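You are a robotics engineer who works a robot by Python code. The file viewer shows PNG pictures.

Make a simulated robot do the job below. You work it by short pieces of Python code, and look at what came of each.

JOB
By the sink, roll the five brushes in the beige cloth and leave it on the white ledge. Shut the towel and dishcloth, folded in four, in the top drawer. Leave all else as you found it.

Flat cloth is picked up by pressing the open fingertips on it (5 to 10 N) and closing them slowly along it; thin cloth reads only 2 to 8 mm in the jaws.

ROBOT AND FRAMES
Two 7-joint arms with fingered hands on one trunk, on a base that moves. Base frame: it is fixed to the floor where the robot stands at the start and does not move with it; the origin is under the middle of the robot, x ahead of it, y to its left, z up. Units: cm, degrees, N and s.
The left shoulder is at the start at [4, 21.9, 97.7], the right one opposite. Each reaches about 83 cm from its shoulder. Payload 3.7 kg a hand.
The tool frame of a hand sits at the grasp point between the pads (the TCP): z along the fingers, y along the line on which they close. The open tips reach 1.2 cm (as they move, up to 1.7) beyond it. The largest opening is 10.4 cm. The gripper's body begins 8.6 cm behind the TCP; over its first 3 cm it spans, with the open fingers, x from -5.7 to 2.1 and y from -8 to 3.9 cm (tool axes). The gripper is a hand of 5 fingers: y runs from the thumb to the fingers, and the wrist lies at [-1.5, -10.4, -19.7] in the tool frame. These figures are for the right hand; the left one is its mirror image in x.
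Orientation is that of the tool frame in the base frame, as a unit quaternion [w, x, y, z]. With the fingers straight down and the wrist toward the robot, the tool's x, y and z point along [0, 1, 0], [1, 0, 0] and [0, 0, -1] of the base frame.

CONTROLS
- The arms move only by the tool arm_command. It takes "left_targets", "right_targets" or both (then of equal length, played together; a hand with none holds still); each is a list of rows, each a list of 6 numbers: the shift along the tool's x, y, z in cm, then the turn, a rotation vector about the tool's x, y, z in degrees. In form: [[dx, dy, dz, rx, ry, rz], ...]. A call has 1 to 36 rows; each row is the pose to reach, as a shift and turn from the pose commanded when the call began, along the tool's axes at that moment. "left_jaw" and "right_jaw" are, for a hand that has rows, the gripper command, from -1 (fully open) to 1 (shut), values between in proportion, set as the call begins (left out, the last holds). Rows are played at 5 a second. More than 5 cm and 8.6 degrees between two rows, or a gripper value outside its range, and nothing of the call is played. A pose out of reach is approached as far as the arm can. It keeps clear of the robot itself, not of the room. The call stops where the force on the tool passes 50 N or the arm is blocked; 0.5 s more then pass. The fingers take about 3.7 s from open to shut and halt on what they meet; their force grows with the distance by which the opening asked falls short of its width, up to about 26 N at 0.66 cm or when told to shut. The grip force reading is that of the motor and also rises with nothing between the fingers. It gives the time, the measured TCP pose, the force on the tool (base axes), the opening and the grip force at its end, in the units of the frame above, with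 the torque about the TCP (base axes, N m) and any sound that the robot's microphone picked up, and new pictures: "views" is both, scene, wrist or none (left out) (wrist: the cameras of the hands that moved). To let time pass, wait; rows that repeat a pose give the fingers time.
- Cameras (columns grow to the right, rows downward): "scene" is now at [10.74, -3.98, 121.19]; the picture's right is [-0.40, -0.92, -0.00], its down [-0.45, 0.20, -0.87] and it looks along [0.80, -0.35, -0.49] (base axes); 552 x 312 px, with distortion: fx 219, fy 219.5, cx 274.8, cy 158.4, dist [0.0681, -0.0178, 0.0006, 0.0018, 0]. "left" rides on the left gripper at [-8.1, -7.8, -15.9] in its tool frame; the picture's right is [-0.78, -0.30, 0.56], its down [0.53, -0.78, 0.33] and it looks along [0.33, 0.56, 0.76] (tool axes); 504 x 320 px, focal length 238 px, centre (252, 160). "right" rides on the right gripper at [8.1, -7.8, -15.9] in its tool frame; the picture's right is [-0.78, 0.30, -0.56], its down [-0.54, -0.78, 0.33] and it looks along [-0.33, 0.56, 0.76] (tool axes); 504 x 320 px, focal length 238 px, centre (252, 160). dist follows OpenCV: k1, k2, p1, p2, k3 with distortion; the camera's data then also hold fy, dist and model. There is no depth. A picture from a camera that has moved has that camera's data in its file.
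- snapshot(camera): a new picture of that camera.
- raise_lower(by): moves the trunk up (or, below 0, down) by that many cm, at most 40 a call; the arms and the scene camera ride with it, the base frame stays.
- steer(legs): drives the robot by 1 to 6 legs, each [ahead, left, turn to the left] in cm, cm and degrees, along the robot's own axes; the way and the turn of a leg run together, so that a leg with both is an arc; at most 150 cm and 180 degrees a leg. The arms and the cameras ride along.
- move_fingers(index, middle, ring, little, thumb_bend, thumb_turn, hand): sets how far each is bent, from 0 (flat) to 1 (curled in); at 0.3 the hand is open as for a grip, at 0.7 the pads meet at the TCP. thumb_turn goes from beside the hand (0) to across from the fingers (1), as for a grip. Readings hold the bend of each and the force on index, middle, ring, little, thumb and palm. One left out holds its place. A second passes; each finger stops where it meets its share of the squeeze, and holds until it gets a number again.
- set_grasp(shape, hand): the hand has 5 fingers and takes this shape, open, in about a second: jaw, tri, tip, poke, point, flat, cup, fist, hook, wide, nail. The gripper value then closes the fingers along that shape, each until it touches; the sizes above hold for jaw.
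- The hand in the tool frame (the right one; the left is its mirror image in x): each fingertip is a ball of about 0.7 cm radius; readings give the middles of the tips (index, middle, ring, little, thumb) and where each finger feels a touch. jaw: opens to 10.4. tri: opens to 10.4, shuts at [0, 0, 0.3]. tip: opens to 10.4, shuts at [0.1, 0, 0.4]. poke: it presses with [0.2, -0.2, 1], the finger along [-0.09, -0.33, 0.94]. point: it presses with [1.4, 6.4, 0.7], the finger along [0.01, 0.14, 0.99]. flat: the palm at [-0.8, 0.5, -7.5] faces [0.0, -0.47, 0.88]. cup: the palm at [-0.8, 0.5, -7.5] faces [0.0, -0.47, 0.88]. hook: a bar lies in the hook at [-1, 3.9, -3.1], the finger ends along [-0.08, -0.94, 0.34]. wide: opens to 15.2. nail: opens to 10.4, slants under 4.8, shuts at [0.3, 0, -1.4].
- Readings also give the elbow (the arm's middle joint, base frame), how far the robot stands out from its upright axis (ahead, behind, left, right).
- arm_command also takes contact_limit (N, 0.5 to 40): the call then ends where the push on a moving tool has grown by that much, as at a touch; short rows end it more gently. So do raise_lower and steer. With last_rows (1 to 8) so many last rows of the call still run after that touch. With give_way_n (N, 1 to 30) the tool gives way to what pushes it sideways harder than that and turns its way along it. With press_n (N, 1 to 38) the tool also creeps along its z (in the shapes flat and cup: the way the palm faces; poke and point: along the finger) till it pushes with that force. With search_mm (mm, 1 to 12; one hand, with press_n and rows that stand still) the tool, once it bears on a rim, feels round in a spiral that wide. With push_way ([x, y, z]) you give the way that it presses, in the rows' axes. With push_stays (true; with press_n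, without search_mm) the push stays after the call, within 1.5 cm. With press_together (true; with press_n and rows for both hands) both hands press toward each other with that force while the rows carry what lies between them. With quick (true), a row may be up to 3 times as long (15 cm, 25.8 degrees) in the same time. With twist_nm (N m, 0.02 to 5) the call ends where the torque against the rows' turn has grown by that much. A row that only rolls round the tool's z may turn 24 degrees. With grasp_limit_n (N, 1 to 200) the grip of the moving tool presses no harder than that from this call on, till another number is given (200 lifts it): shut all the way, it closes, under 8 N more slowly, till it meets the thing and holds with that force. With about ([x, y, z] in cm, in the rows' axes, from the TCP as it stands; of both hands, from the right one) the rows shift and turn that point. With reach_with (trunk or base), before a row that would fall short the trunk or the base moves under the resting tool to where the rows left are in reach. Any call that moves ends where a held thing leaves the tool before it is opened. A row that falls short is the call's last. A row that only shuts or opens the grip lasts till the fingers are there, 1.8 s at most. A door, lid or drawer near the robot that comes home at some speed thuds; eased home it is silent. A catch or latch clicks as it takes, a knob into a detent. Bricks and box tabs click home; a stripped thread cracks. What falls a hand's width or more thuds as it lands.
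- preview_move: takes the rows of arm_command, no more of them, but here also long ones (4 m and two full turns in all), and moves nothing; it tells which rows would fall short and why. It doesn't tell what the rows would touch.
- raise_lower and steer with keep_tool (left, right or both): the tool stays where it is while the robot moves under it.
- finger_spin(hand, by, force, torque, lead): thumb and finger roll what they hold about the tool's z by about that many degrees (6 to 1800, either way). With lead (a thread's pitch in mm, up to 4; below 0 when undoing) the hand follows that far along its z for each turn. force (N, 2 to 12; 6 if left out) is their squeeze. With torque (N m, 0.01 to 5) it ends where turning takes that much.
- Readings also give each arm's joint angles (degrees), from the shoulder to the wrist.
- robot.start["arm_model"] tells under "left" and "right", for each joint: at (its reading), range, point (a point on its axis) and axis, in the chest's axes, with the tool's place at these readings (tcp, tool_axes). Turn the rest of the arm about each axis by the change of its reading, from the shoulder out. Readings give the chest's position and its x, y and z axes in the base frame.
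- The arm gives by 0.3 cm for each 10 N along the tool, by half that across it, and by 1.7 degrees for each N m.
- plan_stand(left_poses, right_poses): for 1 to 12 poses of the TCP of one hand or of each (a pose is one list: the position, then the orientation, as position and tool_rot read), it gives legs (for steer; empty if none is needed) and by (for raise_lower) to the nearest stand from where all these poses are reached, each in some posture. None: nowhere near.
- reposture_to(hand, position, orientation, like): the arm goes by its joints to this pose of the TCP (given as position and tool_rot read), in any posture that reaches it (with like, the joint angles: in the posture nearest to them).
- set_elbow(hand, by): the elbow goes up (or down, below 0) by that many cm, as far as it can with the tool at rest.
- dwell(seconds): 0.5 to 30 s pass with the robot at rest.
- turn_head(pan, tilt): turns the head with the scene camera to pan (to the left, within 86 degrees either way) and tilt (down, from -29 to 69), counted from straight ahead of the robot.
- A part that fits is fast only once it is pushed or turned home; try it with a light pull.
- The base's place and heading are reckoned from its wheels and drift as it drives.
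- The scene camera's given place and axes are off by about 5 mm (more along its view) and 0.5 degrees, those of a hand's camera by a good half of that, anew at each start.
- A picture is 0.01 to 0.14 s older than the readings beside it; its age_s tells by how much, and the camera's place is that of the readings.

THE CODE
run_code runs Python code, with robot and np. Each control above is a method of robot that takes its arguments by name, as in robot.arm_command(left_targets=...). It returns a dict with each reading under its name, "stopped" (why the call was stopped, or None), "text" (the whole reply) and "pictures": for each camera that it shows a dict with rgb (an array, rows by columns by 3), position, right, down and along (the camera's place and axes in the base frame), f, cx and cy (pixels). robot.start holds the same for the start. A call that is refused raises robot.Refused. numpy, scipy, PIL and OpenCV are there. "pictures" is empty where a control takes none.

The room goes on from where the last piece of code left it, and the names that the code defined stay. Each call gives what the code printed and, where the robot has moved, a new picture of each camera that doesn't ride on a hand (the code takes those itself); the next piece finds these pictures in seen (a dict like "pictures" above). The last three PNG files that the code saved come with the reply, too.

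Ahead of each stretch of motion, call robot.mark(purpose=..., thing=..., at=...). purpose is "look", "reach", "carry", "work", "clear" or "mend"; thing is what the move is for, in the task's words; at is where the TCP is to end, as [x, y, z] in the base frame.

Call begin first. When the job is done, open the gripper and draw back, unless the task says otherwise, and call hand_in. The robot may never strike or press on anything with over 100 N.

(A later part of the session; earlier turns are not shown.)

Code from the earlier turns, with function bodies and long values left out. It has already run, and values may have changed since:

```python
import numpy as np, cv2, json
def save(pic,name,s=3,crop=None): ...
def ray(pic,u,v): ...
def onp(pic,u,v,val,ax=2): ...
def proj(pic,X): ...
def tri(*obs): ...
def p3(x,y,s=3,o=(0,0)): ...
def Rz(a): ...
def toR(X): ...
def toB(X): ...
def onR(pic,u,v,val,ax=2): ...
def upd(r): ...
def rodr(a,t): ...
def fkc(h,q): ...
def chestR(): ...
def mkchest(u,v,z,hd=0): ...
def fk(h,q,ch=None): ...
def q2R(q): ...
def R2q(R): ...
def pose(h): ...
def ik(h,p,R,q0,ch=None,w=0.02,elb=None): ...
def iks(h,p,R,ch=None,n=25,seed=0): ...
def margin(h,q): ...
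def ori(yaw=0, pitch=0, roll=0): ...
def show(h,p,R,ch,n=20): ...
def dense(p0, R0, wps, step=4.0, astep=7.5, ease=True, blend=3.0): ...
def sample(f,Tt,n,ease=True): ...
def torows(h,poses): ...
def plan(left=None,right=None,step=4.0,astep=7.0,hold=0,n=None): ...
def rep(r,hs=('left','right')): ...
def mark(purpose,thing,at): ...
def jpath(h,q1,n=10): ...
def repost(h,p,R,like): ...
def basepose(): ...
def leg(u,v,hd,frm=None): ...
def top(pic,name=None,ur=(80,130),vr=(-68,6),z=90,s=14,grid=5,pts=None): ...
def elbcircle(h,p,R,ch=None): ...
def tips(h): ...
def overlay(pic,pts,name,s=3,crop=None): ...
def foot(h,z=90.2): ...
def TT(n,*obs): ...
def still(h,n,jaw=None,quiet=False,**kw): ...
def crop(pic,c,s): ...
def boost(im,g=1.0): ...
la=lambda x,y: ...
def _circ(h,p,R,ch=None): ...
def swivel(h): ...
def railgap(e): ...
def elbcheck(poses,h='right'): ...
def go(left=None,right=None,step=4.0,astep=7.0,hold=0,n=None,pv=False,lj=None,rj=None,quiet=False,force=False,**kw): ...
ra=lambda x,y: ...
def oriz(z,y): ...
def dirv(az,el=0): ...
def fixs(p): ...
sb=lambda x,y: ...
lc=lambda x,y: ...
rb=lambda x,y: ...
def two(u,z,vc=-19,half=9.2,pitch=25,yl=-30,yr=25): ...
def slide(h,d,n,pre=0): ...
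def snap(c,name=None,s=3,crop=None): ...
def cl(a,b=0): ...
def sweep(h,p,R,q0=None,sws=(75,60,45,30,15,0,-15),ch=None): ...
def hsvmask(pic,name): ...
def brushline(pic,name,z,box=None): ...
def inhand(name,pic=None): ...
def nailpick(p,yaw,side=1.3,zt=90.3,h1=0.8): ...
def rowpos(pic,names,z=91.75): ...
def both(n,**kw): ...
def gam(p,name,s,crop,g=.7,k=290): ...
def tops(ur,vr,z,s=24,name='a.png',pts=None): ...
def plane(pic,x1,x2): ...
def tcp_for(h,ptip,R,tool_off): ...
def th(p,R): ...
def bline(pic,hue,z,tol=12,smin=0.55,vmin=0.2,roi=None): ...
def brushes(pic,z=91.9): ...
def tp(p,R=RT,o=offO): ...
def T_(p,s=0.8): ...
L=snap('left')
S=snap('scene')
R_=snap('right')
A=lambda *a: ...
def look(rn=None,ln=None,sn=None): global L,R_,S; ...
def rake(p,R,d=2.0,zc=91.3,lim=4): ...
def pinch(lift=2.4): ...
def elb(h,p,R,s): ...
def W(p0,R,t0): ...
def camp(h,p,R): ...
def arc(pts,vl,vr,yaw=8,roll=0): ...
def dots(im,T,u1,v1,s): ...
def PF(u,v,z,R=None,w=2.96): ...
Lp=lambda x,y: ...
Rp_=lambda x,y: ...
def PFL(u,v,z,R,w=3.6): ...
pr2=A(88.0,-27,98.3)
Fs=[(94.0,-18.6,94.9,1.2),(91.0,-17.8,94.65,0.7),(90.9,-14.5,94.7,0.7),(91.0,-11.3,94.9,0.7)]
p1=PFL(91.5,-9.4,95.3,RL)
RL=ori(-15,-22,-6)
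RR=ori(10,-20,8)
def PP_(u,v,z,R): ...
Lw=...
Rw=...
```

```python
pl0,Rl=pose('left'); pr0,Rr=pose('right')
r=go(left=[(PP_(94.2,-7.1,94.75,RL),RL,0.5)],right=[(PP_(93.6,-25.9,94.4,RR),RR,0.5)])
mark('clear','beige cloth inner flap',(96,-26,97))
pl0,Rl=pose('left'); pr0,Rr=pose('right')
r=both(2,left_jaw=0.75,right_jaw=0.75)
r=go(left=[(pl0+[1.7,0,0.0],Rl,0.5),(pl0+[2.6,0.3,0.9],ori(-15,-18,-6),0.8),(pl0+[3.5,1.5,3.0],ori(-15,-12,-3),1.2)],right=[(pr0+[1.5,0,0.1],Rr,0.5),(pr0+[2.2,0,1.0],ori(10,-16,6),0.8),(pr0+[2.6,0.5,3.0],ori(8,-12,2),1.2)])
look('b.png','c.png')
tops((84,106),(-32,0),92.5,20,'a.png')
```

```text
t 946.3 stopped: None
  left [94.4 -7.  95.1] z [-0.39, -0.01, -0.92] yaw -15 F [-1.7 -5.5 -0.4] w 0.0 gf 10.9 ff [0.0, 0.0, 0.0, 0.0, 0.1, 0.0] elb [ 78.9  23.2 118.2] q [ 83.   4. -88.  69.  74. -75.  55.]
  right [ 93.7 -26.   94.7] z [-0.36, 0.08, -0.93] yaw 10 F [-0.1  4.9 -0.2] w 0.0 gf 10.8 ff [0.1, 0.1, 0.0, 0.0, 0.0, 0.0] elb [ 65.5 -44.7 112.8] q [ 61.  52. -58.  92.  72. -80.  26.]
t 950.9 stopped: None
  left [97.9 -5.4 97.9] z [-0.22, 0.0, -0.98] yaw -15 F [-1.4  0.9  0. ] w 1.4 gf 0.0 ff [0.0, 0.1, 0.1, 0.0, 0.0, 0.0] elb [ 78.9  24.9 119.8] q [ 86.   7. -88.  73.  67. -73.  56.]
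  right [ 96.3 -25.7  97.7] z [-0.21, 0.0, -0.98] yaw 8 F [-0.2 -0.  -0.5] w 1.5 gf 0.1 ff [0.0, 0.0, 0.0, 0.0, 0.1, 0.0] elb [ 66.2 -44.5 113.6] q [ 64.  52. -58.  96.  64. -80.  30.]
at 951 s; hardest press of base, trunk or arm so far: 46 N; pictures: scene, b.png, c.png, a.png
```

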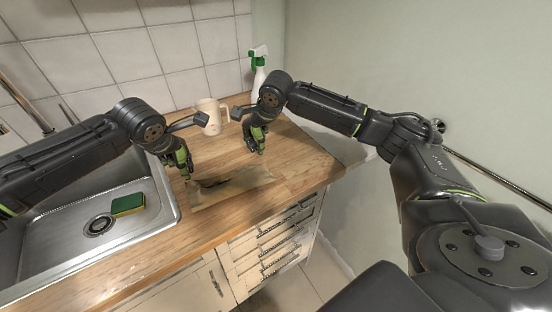

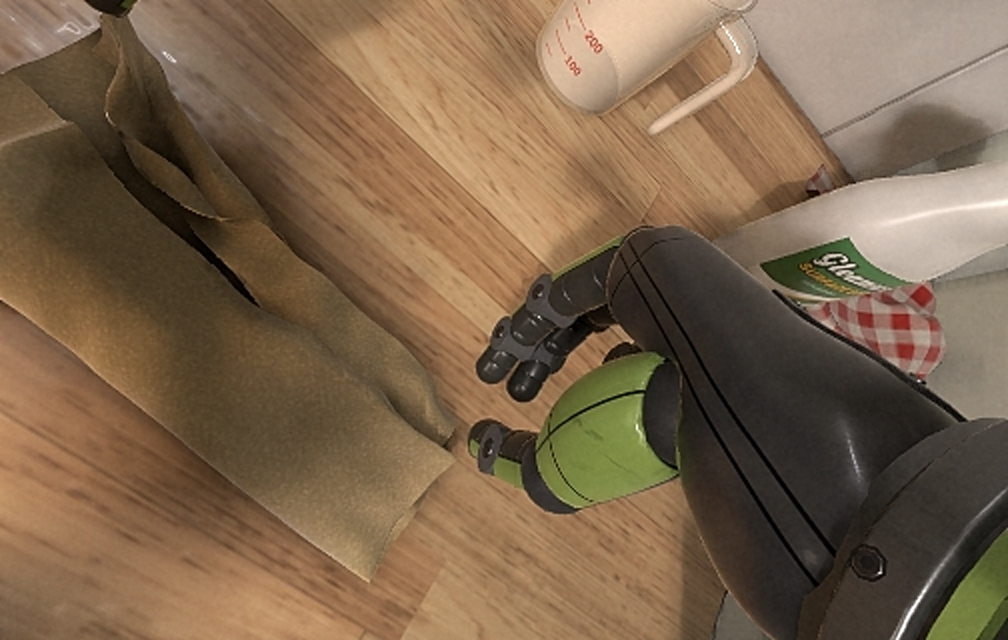

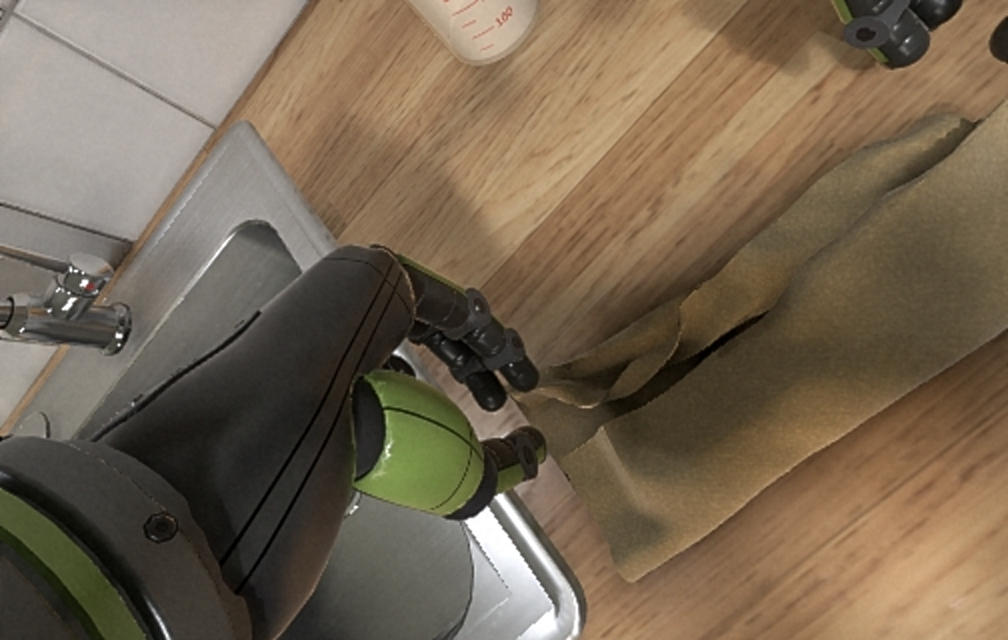

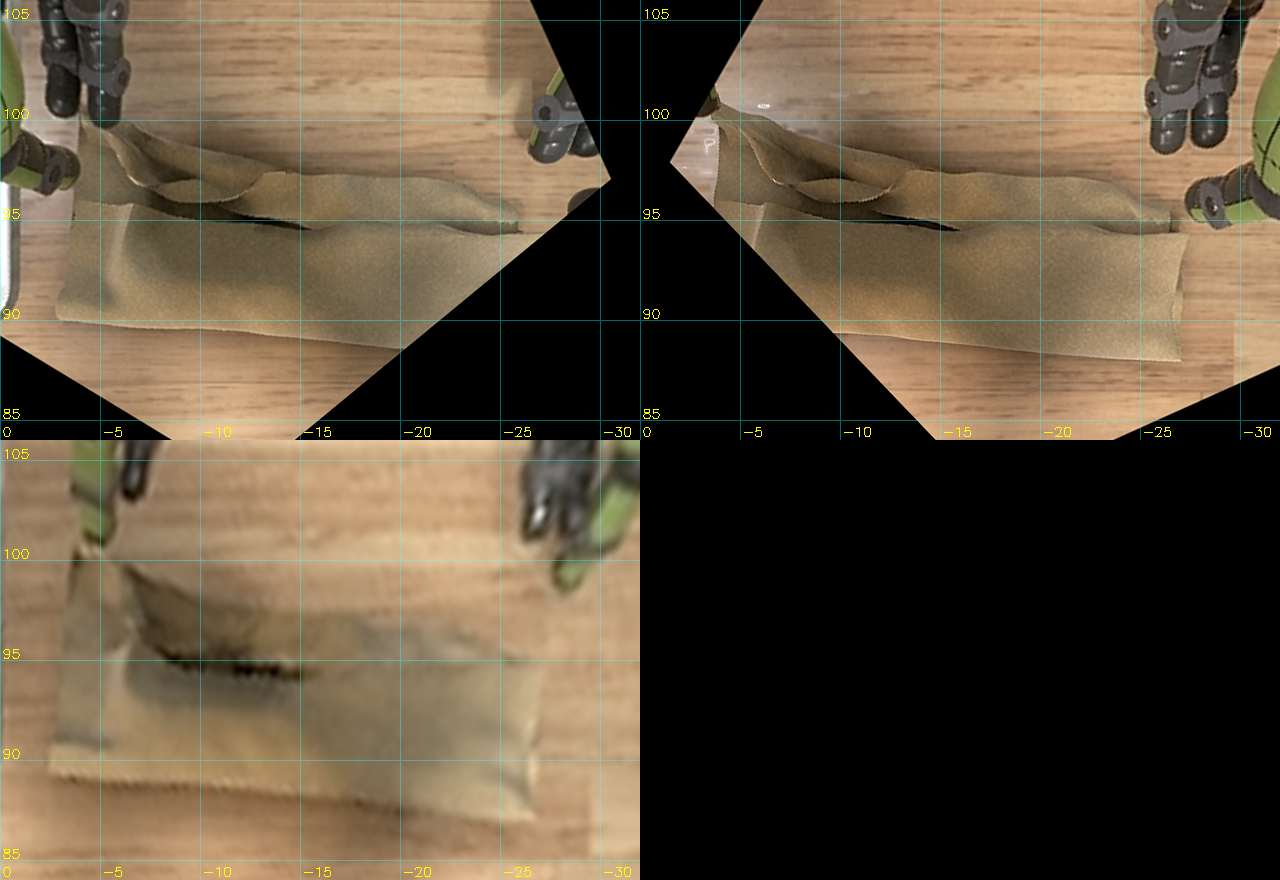

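```python
RR=ori(-3,-4,0)
def PT(u,v,z,R,w): return A(u,v,z)-R@A(0,-w/2-0.8,0.25)
p1=PT(95.5,-20.6,92.0,RR,2.2)
mark('reach','beige cloth far hem',p1)
r=go(right=[(p1+[0,0,2.2],RR,2),(p1+[0,0,0.5],RR,0.7),(p1+[0,0,-0.4],RR,0.25)],left=[(A(98.5,-2.5,98.5),ori(-22,-8,-10))],rj=0.58,contact_limit=3)
print(tips('right'))
look('b.png','c.png')
gam(R_,'b.png',6,(130,100,330,280)); 
tops((88,106),(-32,0),92.2,20,'a.png')
```

```text
t 955.2 stopped: stopped in row 10 (right hand): the force on the tool changed by as much as was asked; the commanded pose now lies on the row's line, as far along as the tool got
  left [98.4 -3.1 98.4] z [-0.19, -0.09, -0.98] yaw -21 F [-1.3  0.4  0.2] w 1.4 gf 0.0 ff [0.0, 0.0, 0.0, 0.1, 0.0, 0.1] elb [ 78.3  29.5 119.1] q [ 84.  15. -87.  80.  69. -66.  51.]
  right [ 97.5 -20.7  92.2] z [-0.07, 0.0, -1.0] yaw -3 F [0.2 0.3 0.3] w 2.32 gf 0.1 ff [0.3, 0.0, 0.0, 0.0, 0.1, 0.0] elb [ 67.1 -42.  109.9] q [ 57.  46. -62. 101.  42. -76.  53.]
[[ 99.3 -20.   91.7]
 [ 99.1 -21.6  91.7]
 [ 97.  -23.3  97.7]
 [ 96.8 -24.3  98.4]
 [ 95.6 -20.6  92. ]]
at 955 s; hardest press of base, trunk or arm so far: 46 N; pictures: scene, c.png, b.png, a.png
```

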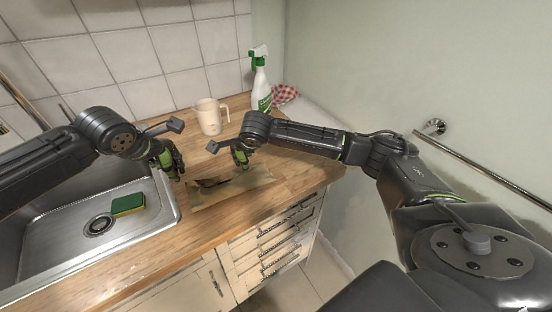

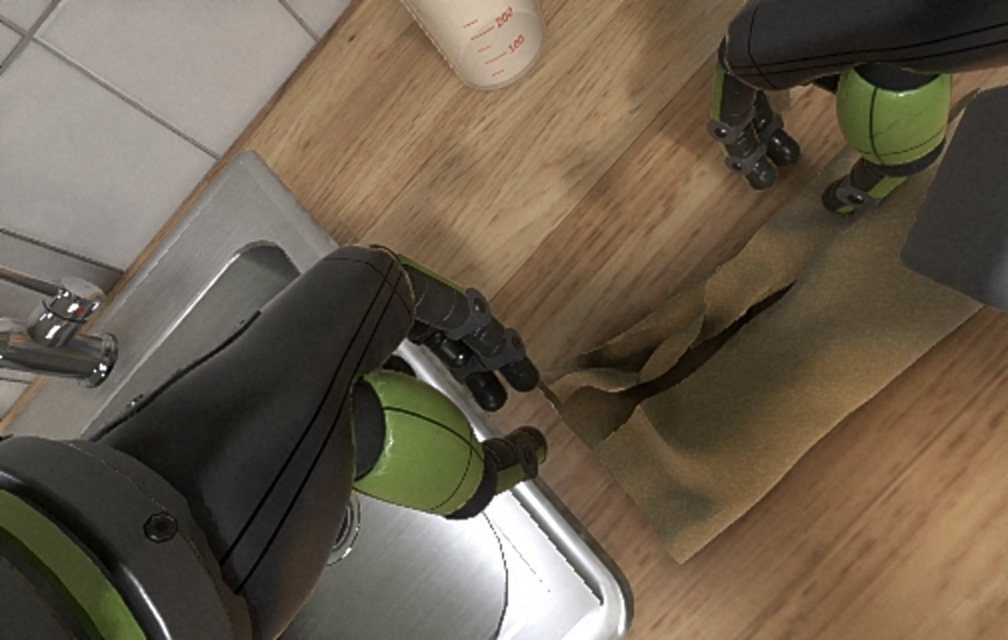

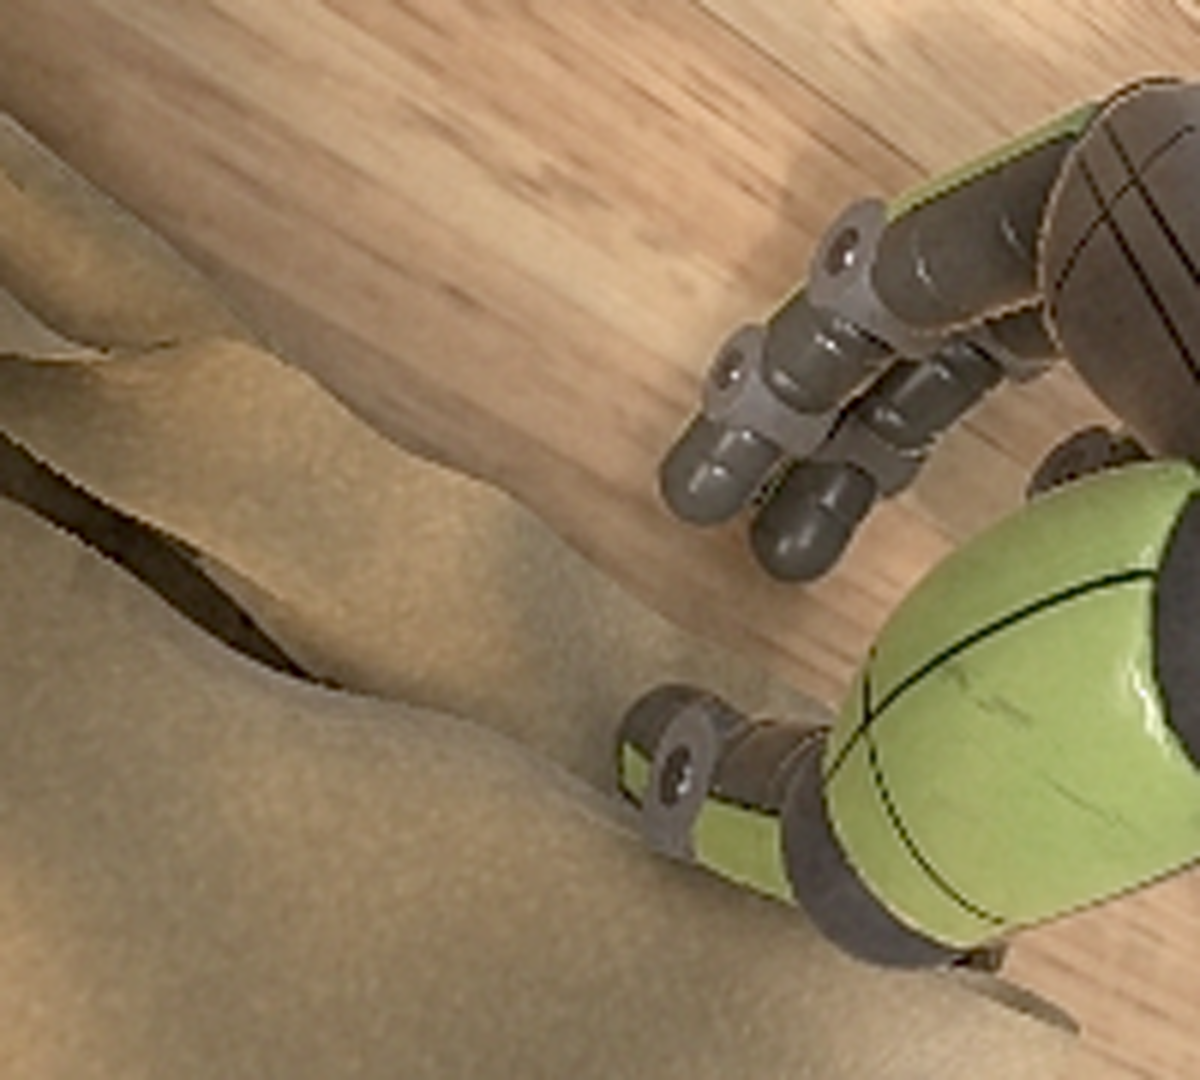

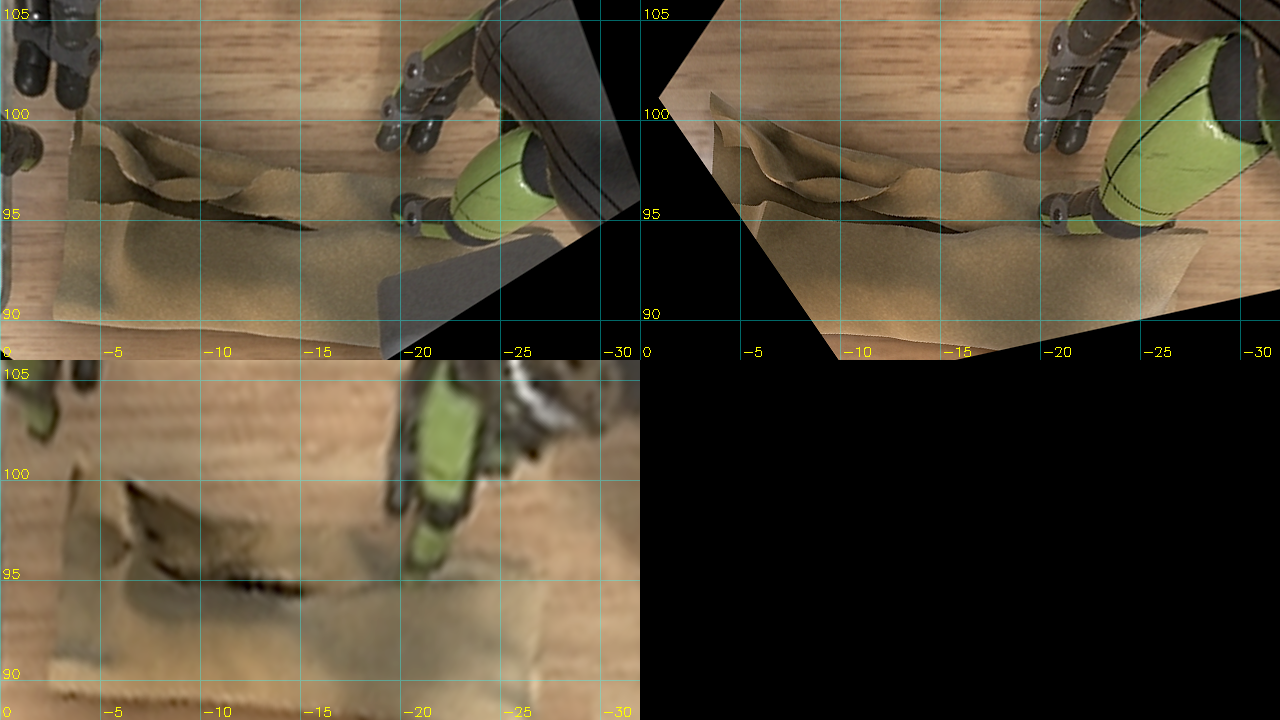

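```python
mark('work','beige cloth far hem',(98,-20.7,94.5))
p,R=pose('right')
r=go(right=[(A(96.9,-20.65,92.2),ori(-3,-2),0.25),(A(96.4,-20.6,92.35),ori(-3,4),0.25)],rj=1,hold=4,grasp_limit_n=9,astep=3)
p,R=pose('right')
r=go(right=[(p+[0.8,0,1.4],ori(-3,0),0.5)])
print(tips('right'))
look('b.png','c.png')
gam(R_,'b.png',6,(110,100,330,300)); 
tops((88,106),(-32,0),92.2,20,'a.png')
```

```text
t 957.8 stopped: None
  right [ 96.4 -20.6  92.4] z [0.07, -0.01, -1.0] yaw -3 F [-0.4  0.2  0.4] w 0.0 gf 9.1 ff [0.0, 0.1, 0.0, 0.1, 0.1, 0.0] elb [ 65.1 -43.5 109.3] q [ 53.  49. -62. 109.  33. -74.  59.]
t 959.2 stopped: None
  right [ 97.2 -20.6  93.7] z [0.0, 0.01, -1.0] yaw -3 F [-0.2  0.1  0.1] w 0.0 gf 8.9 ff [0.0, 0.0, 0.0, 0.0, 0.0, 0.0] elb [ 66.4 -42.7 110. ] q [ 56.  47. -61. 106.  39. -76.  55.]
[[ 97.2 -19.8  93.4]
 [ 97.1 -21.6  93.3]
 [ 96.7 -23.2 100.2]
 [ 96.5 -24.3 100.7]
 [ 96.8 -20.7  93.2]]
at 959 s; hardest press of base, trunk or arm so far: 46 N; pictures: scene, c.png, b.png, a.png
```

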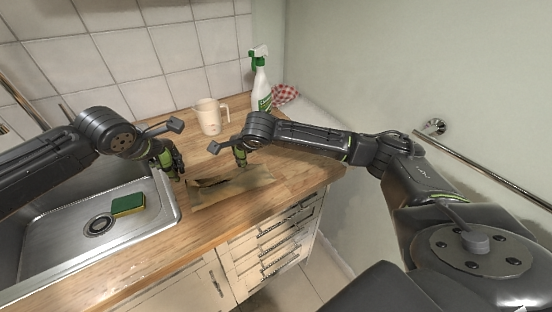

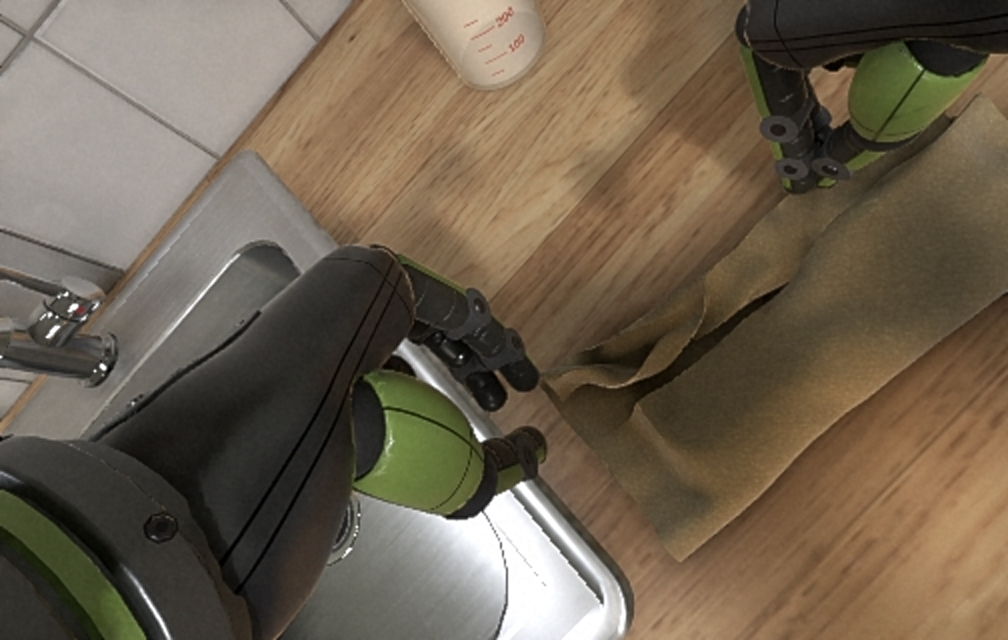

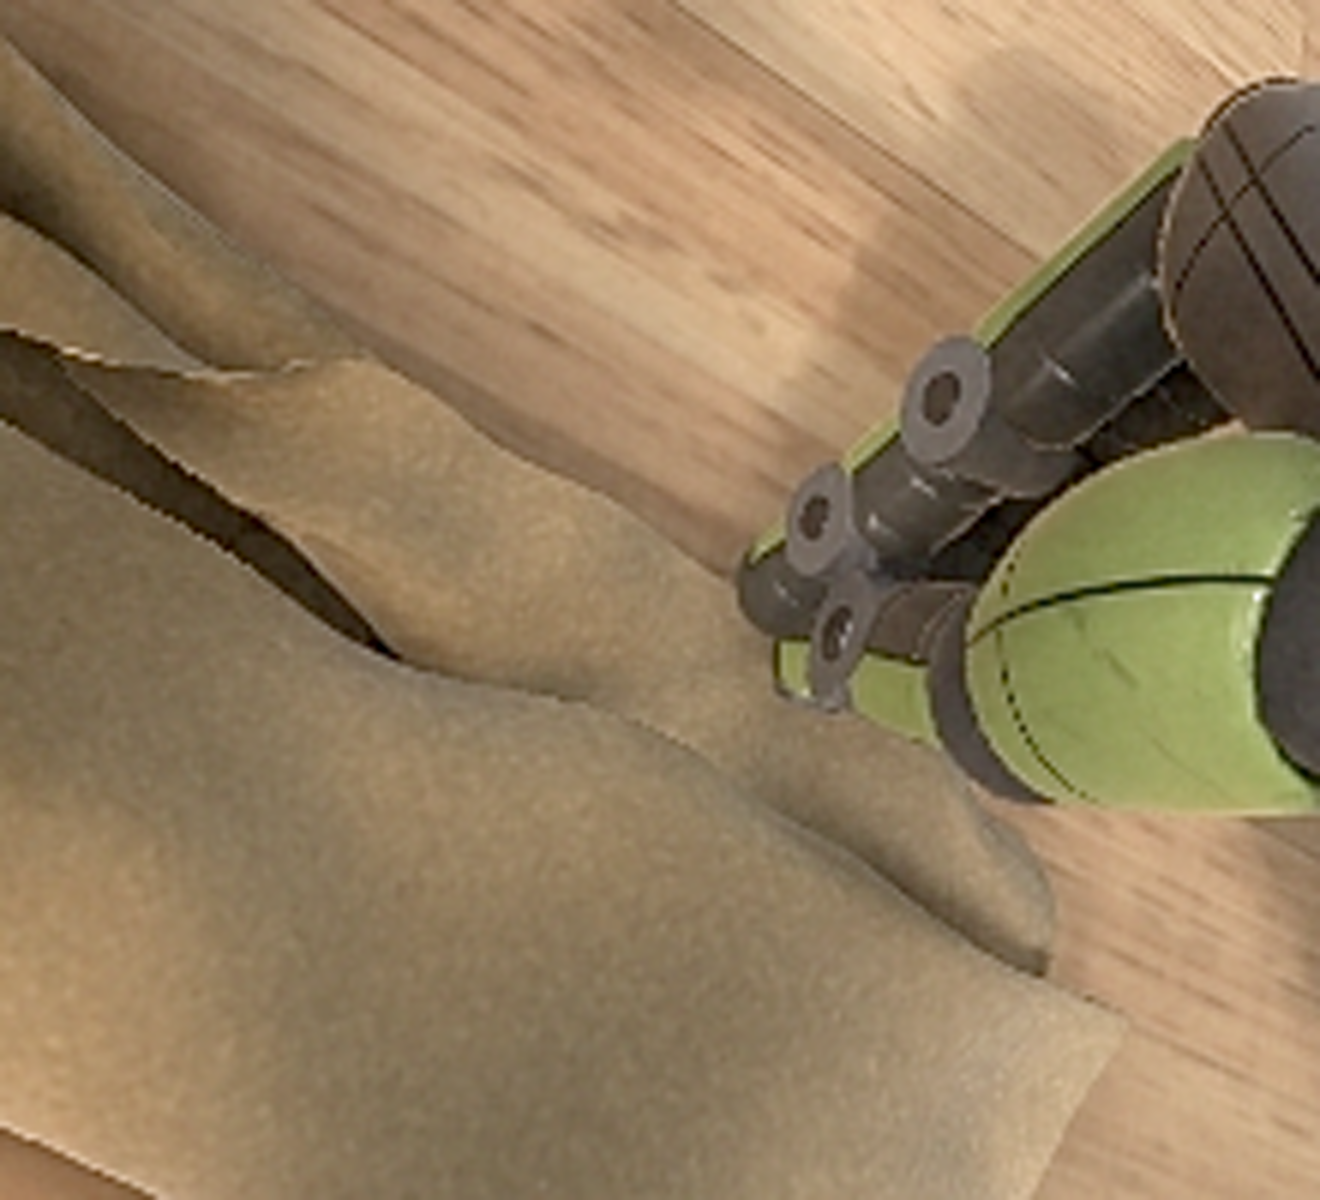

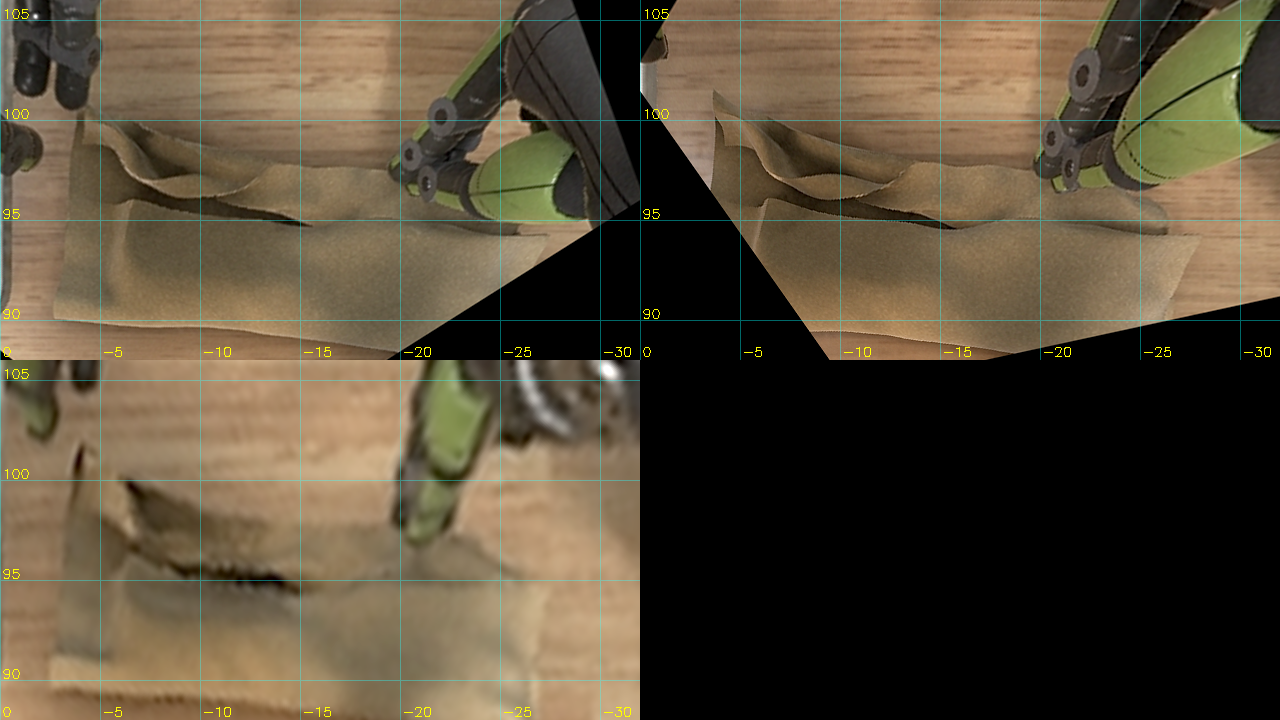

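```python
RR=ori(0,-1,0)
mark('mend','beige cloth pleat',(92.4,-21.6,92.3))
p1=A(92.35,-21.5,92.2)
r=go(right=[(A(96.5,-21,95.8),ori(-2,0),1.2),(p1+[0,0,3.6],RR,1.2)],rj=0.0,hold=1,quiet=True)
r0=still('right',2,quiet=True); print([k for k in r0.keys()])
tq0=np.array(r0['right_torque']) if 'right_torque' in r0 else None
r=go(right=[(p1+[0,0,0.7],RR,0.9),(p1+[0,0,-0.5],RR,0.25)],contact_limit=5)
print(tips('right'), tq0, r.get('right_torque'))
look('b.png','c.png')
gam(R_,'b.png',5,(100,100,330,310)); 
tops((84,104),(-32,0),92.0,20,'a.png')
```

```text
['stopped', 'text', 'time_s', 'left_position', 'left_tool_rot', 'left_ft_force', 'left_mean force', 'left_wrist_torque', 'left_grip_width', 'left_gripper_force', 'left_shape', 'left_bend', 'left_finger forces', 'left_fingertips', 'left_joint angles', 'left_elbow', 'right_position', 'right_tool_rot', 'right_ft_force', 'right_mean force', 'right_wrist_torque', 'right_grip_width', 'right_gripper_force', 'right_shape', 'right_bend', 'right_finger forces', 'right_fingertips', 'right_joint angles', 'right_elbow', "right joints allow a turn about the tool's z of", 'trunk travel left (down, up)', 'robot x, y, heading', 'stands out', 'chest position', 'chest axes', 'head pan, tilt', 'hardest press of base, trunk or arm so far', 'stops so far', 'pictures']
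t 963.8 stopped: stopped in row 7 (right hand): the force on the tool changed by as much as was asked; the commanded pose now lies on the row's line, as far along as the tool got
  right [ 92.3 -21.6  92.9] z [-0.02, 0.0, -1.0] yaw 0 F [-0.4  0.1  1. ] w 5.22 gf 0.1 ff [0.0, 0.0, 0.0, 0.0, 0.4, 0.1] elb [ 63.2 -45.4 110.2] q [ 51.  54. -59. 115.  40. -76.  56.]
[[ 95.6 -20.6  92.4]
 [ 95.6 -22.5  92.4]
 [ 91.7 -24.2  98.4]
 [ 91.6 -25.2  99.1]
 [ 88.9 -21.5  92.7]] None None
at 964 s; hardest press of base, trunk or arm so far: 46 N; pictures: scene, c.png, b.png, a.png
```

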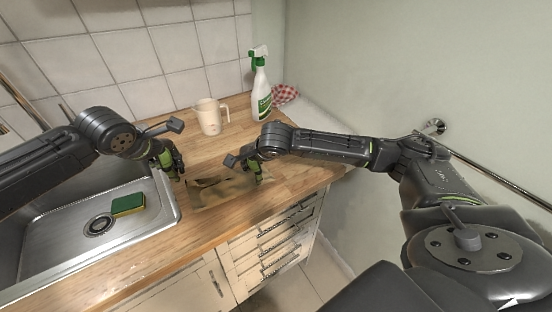

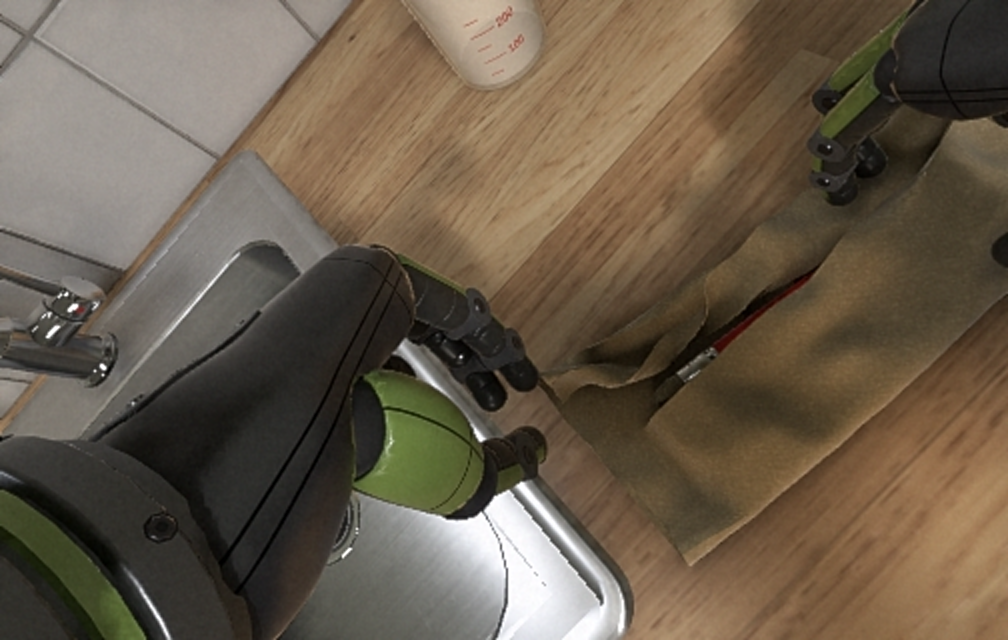

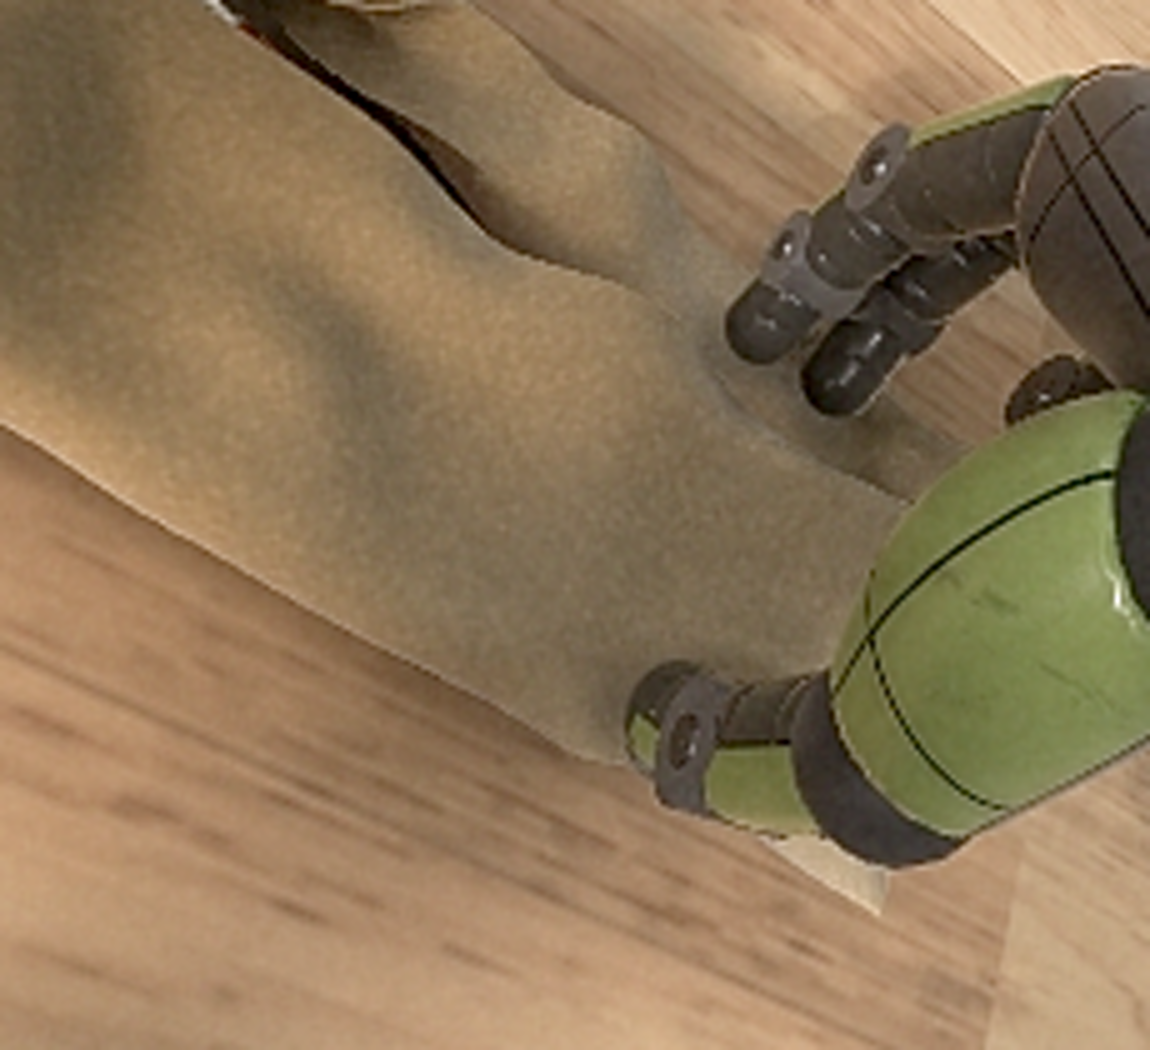

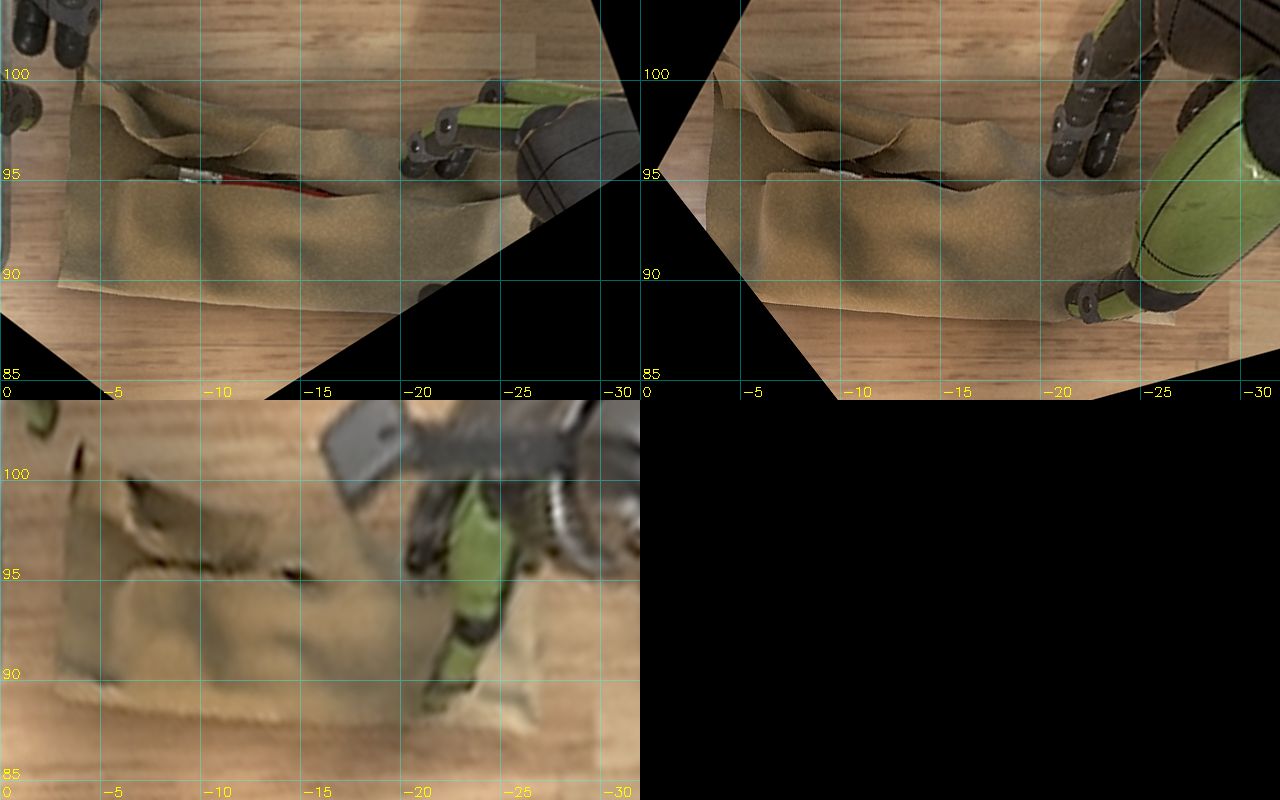

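```python
gam(L,'a.png',5,(260,20,504,300),g=.6,k=300)
gam(R_,'b.png',4,(0,0,330,320),g=.6,k=300)
print(toR(L['position']),toR(R_['position']))
```

```text
[ 91.4  -6.5 116.4] [ 84.6 -13.6 109. ]
at 964 s; hardest press of base, trunk or arm so far: 46 N; pictures: a.png, b.png
```

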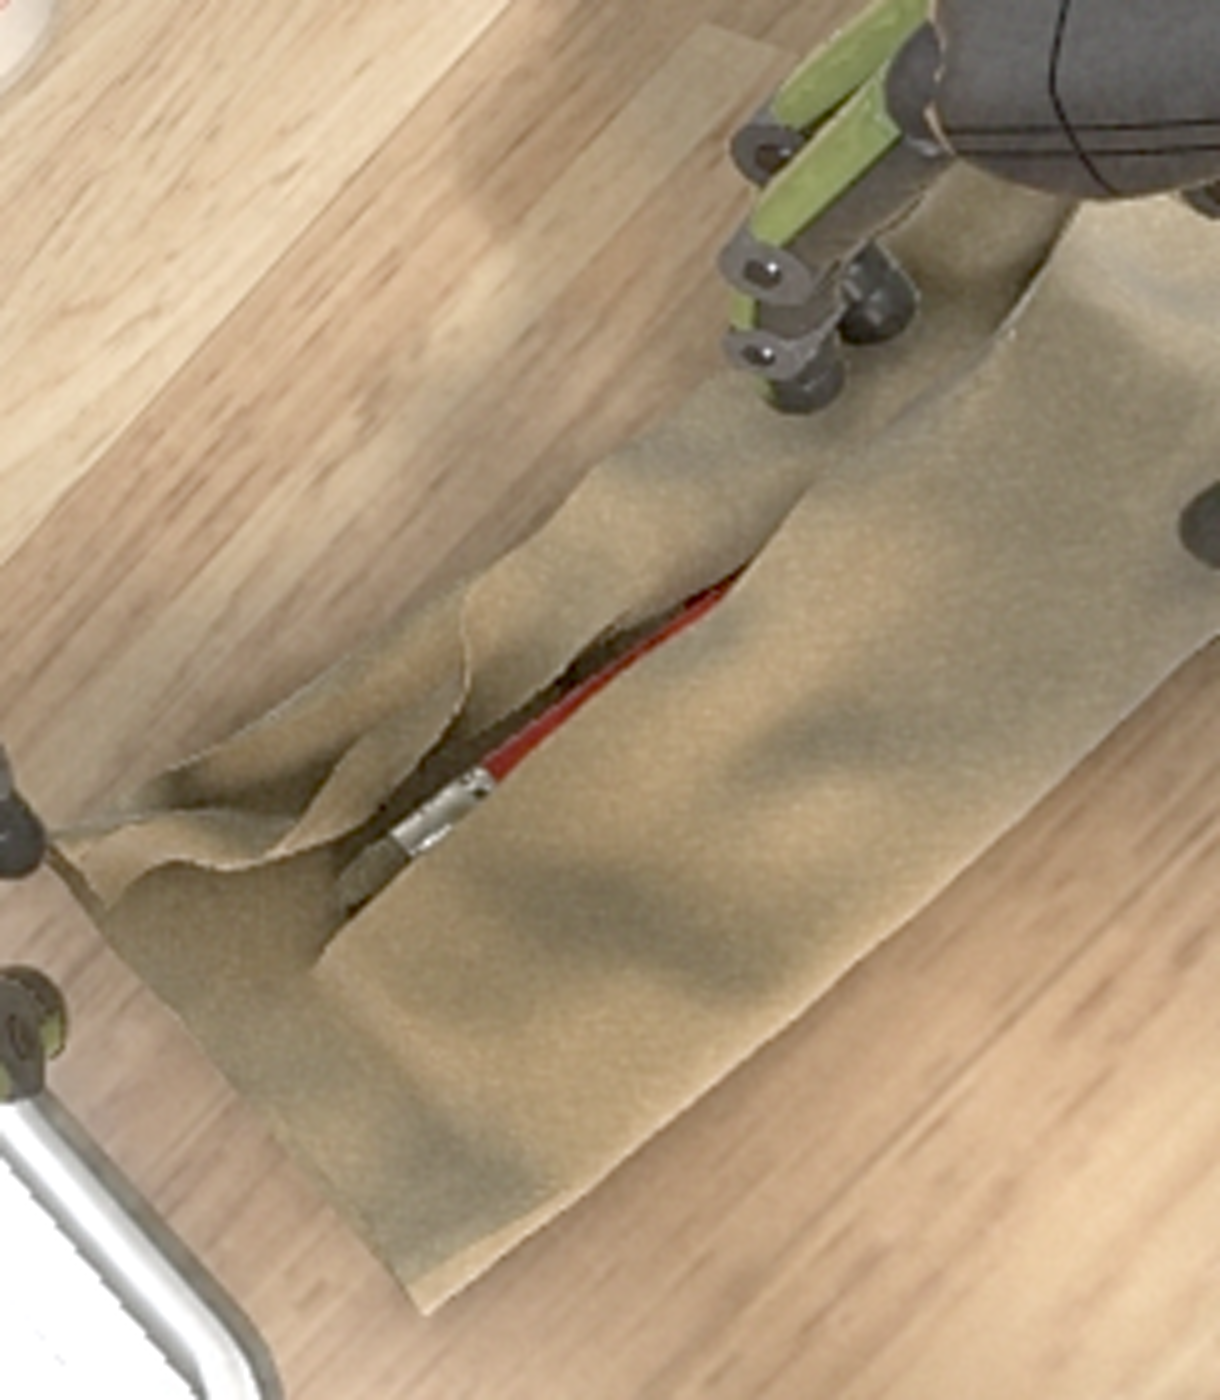

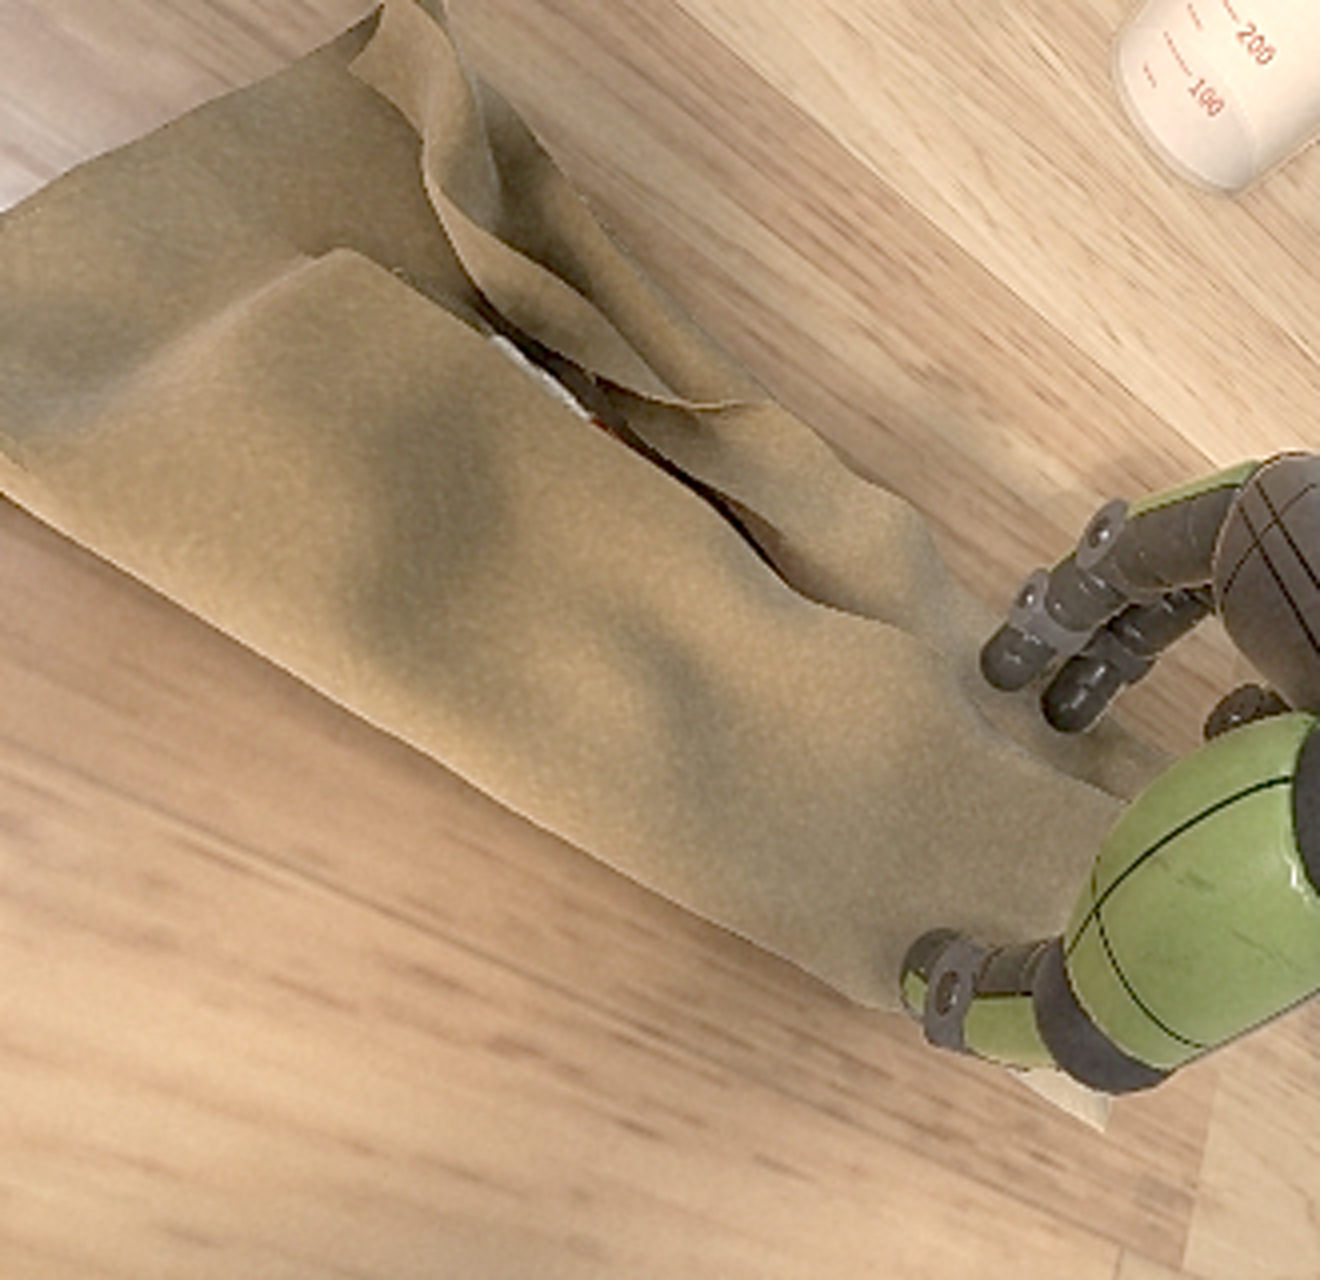

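```python
import time
look()
print(pose('left'),pose('right'),basepose())
import inspect
```

```text
(array([98.4, -3. , 98.4]), array([[ 0.3,  0.9, -0.2],
       [ 0.9, -0.4, -0.1],
       [-0.1, -0.2, -1. ]])) (array([ 92.3, -21.6,  92.9]), array([[ 0.,  1., -0.],
       [ 1., -0.,  0.],
       [ 0., -0., -1.]])) (np.float64(42.91616572107163), np.float64(1.3065679475313277), np.float64(-0.10000000000000142))
at 964 s; hardest press of base, trunk or arm so far: 46 N; pictures: none, as the robot has not moved
```

```python
gam(L,'a.png',2.2,(0,0,504,320)); gam(R_,'b.png',2.2,(0,0,504,320)); gam(S,'c.png',2.2,(0,0,552,312))
```

```text
at 964 s; hardest press of base, trunk or arm so far: 46 N; pictures: a.png, b.png, c.png
```

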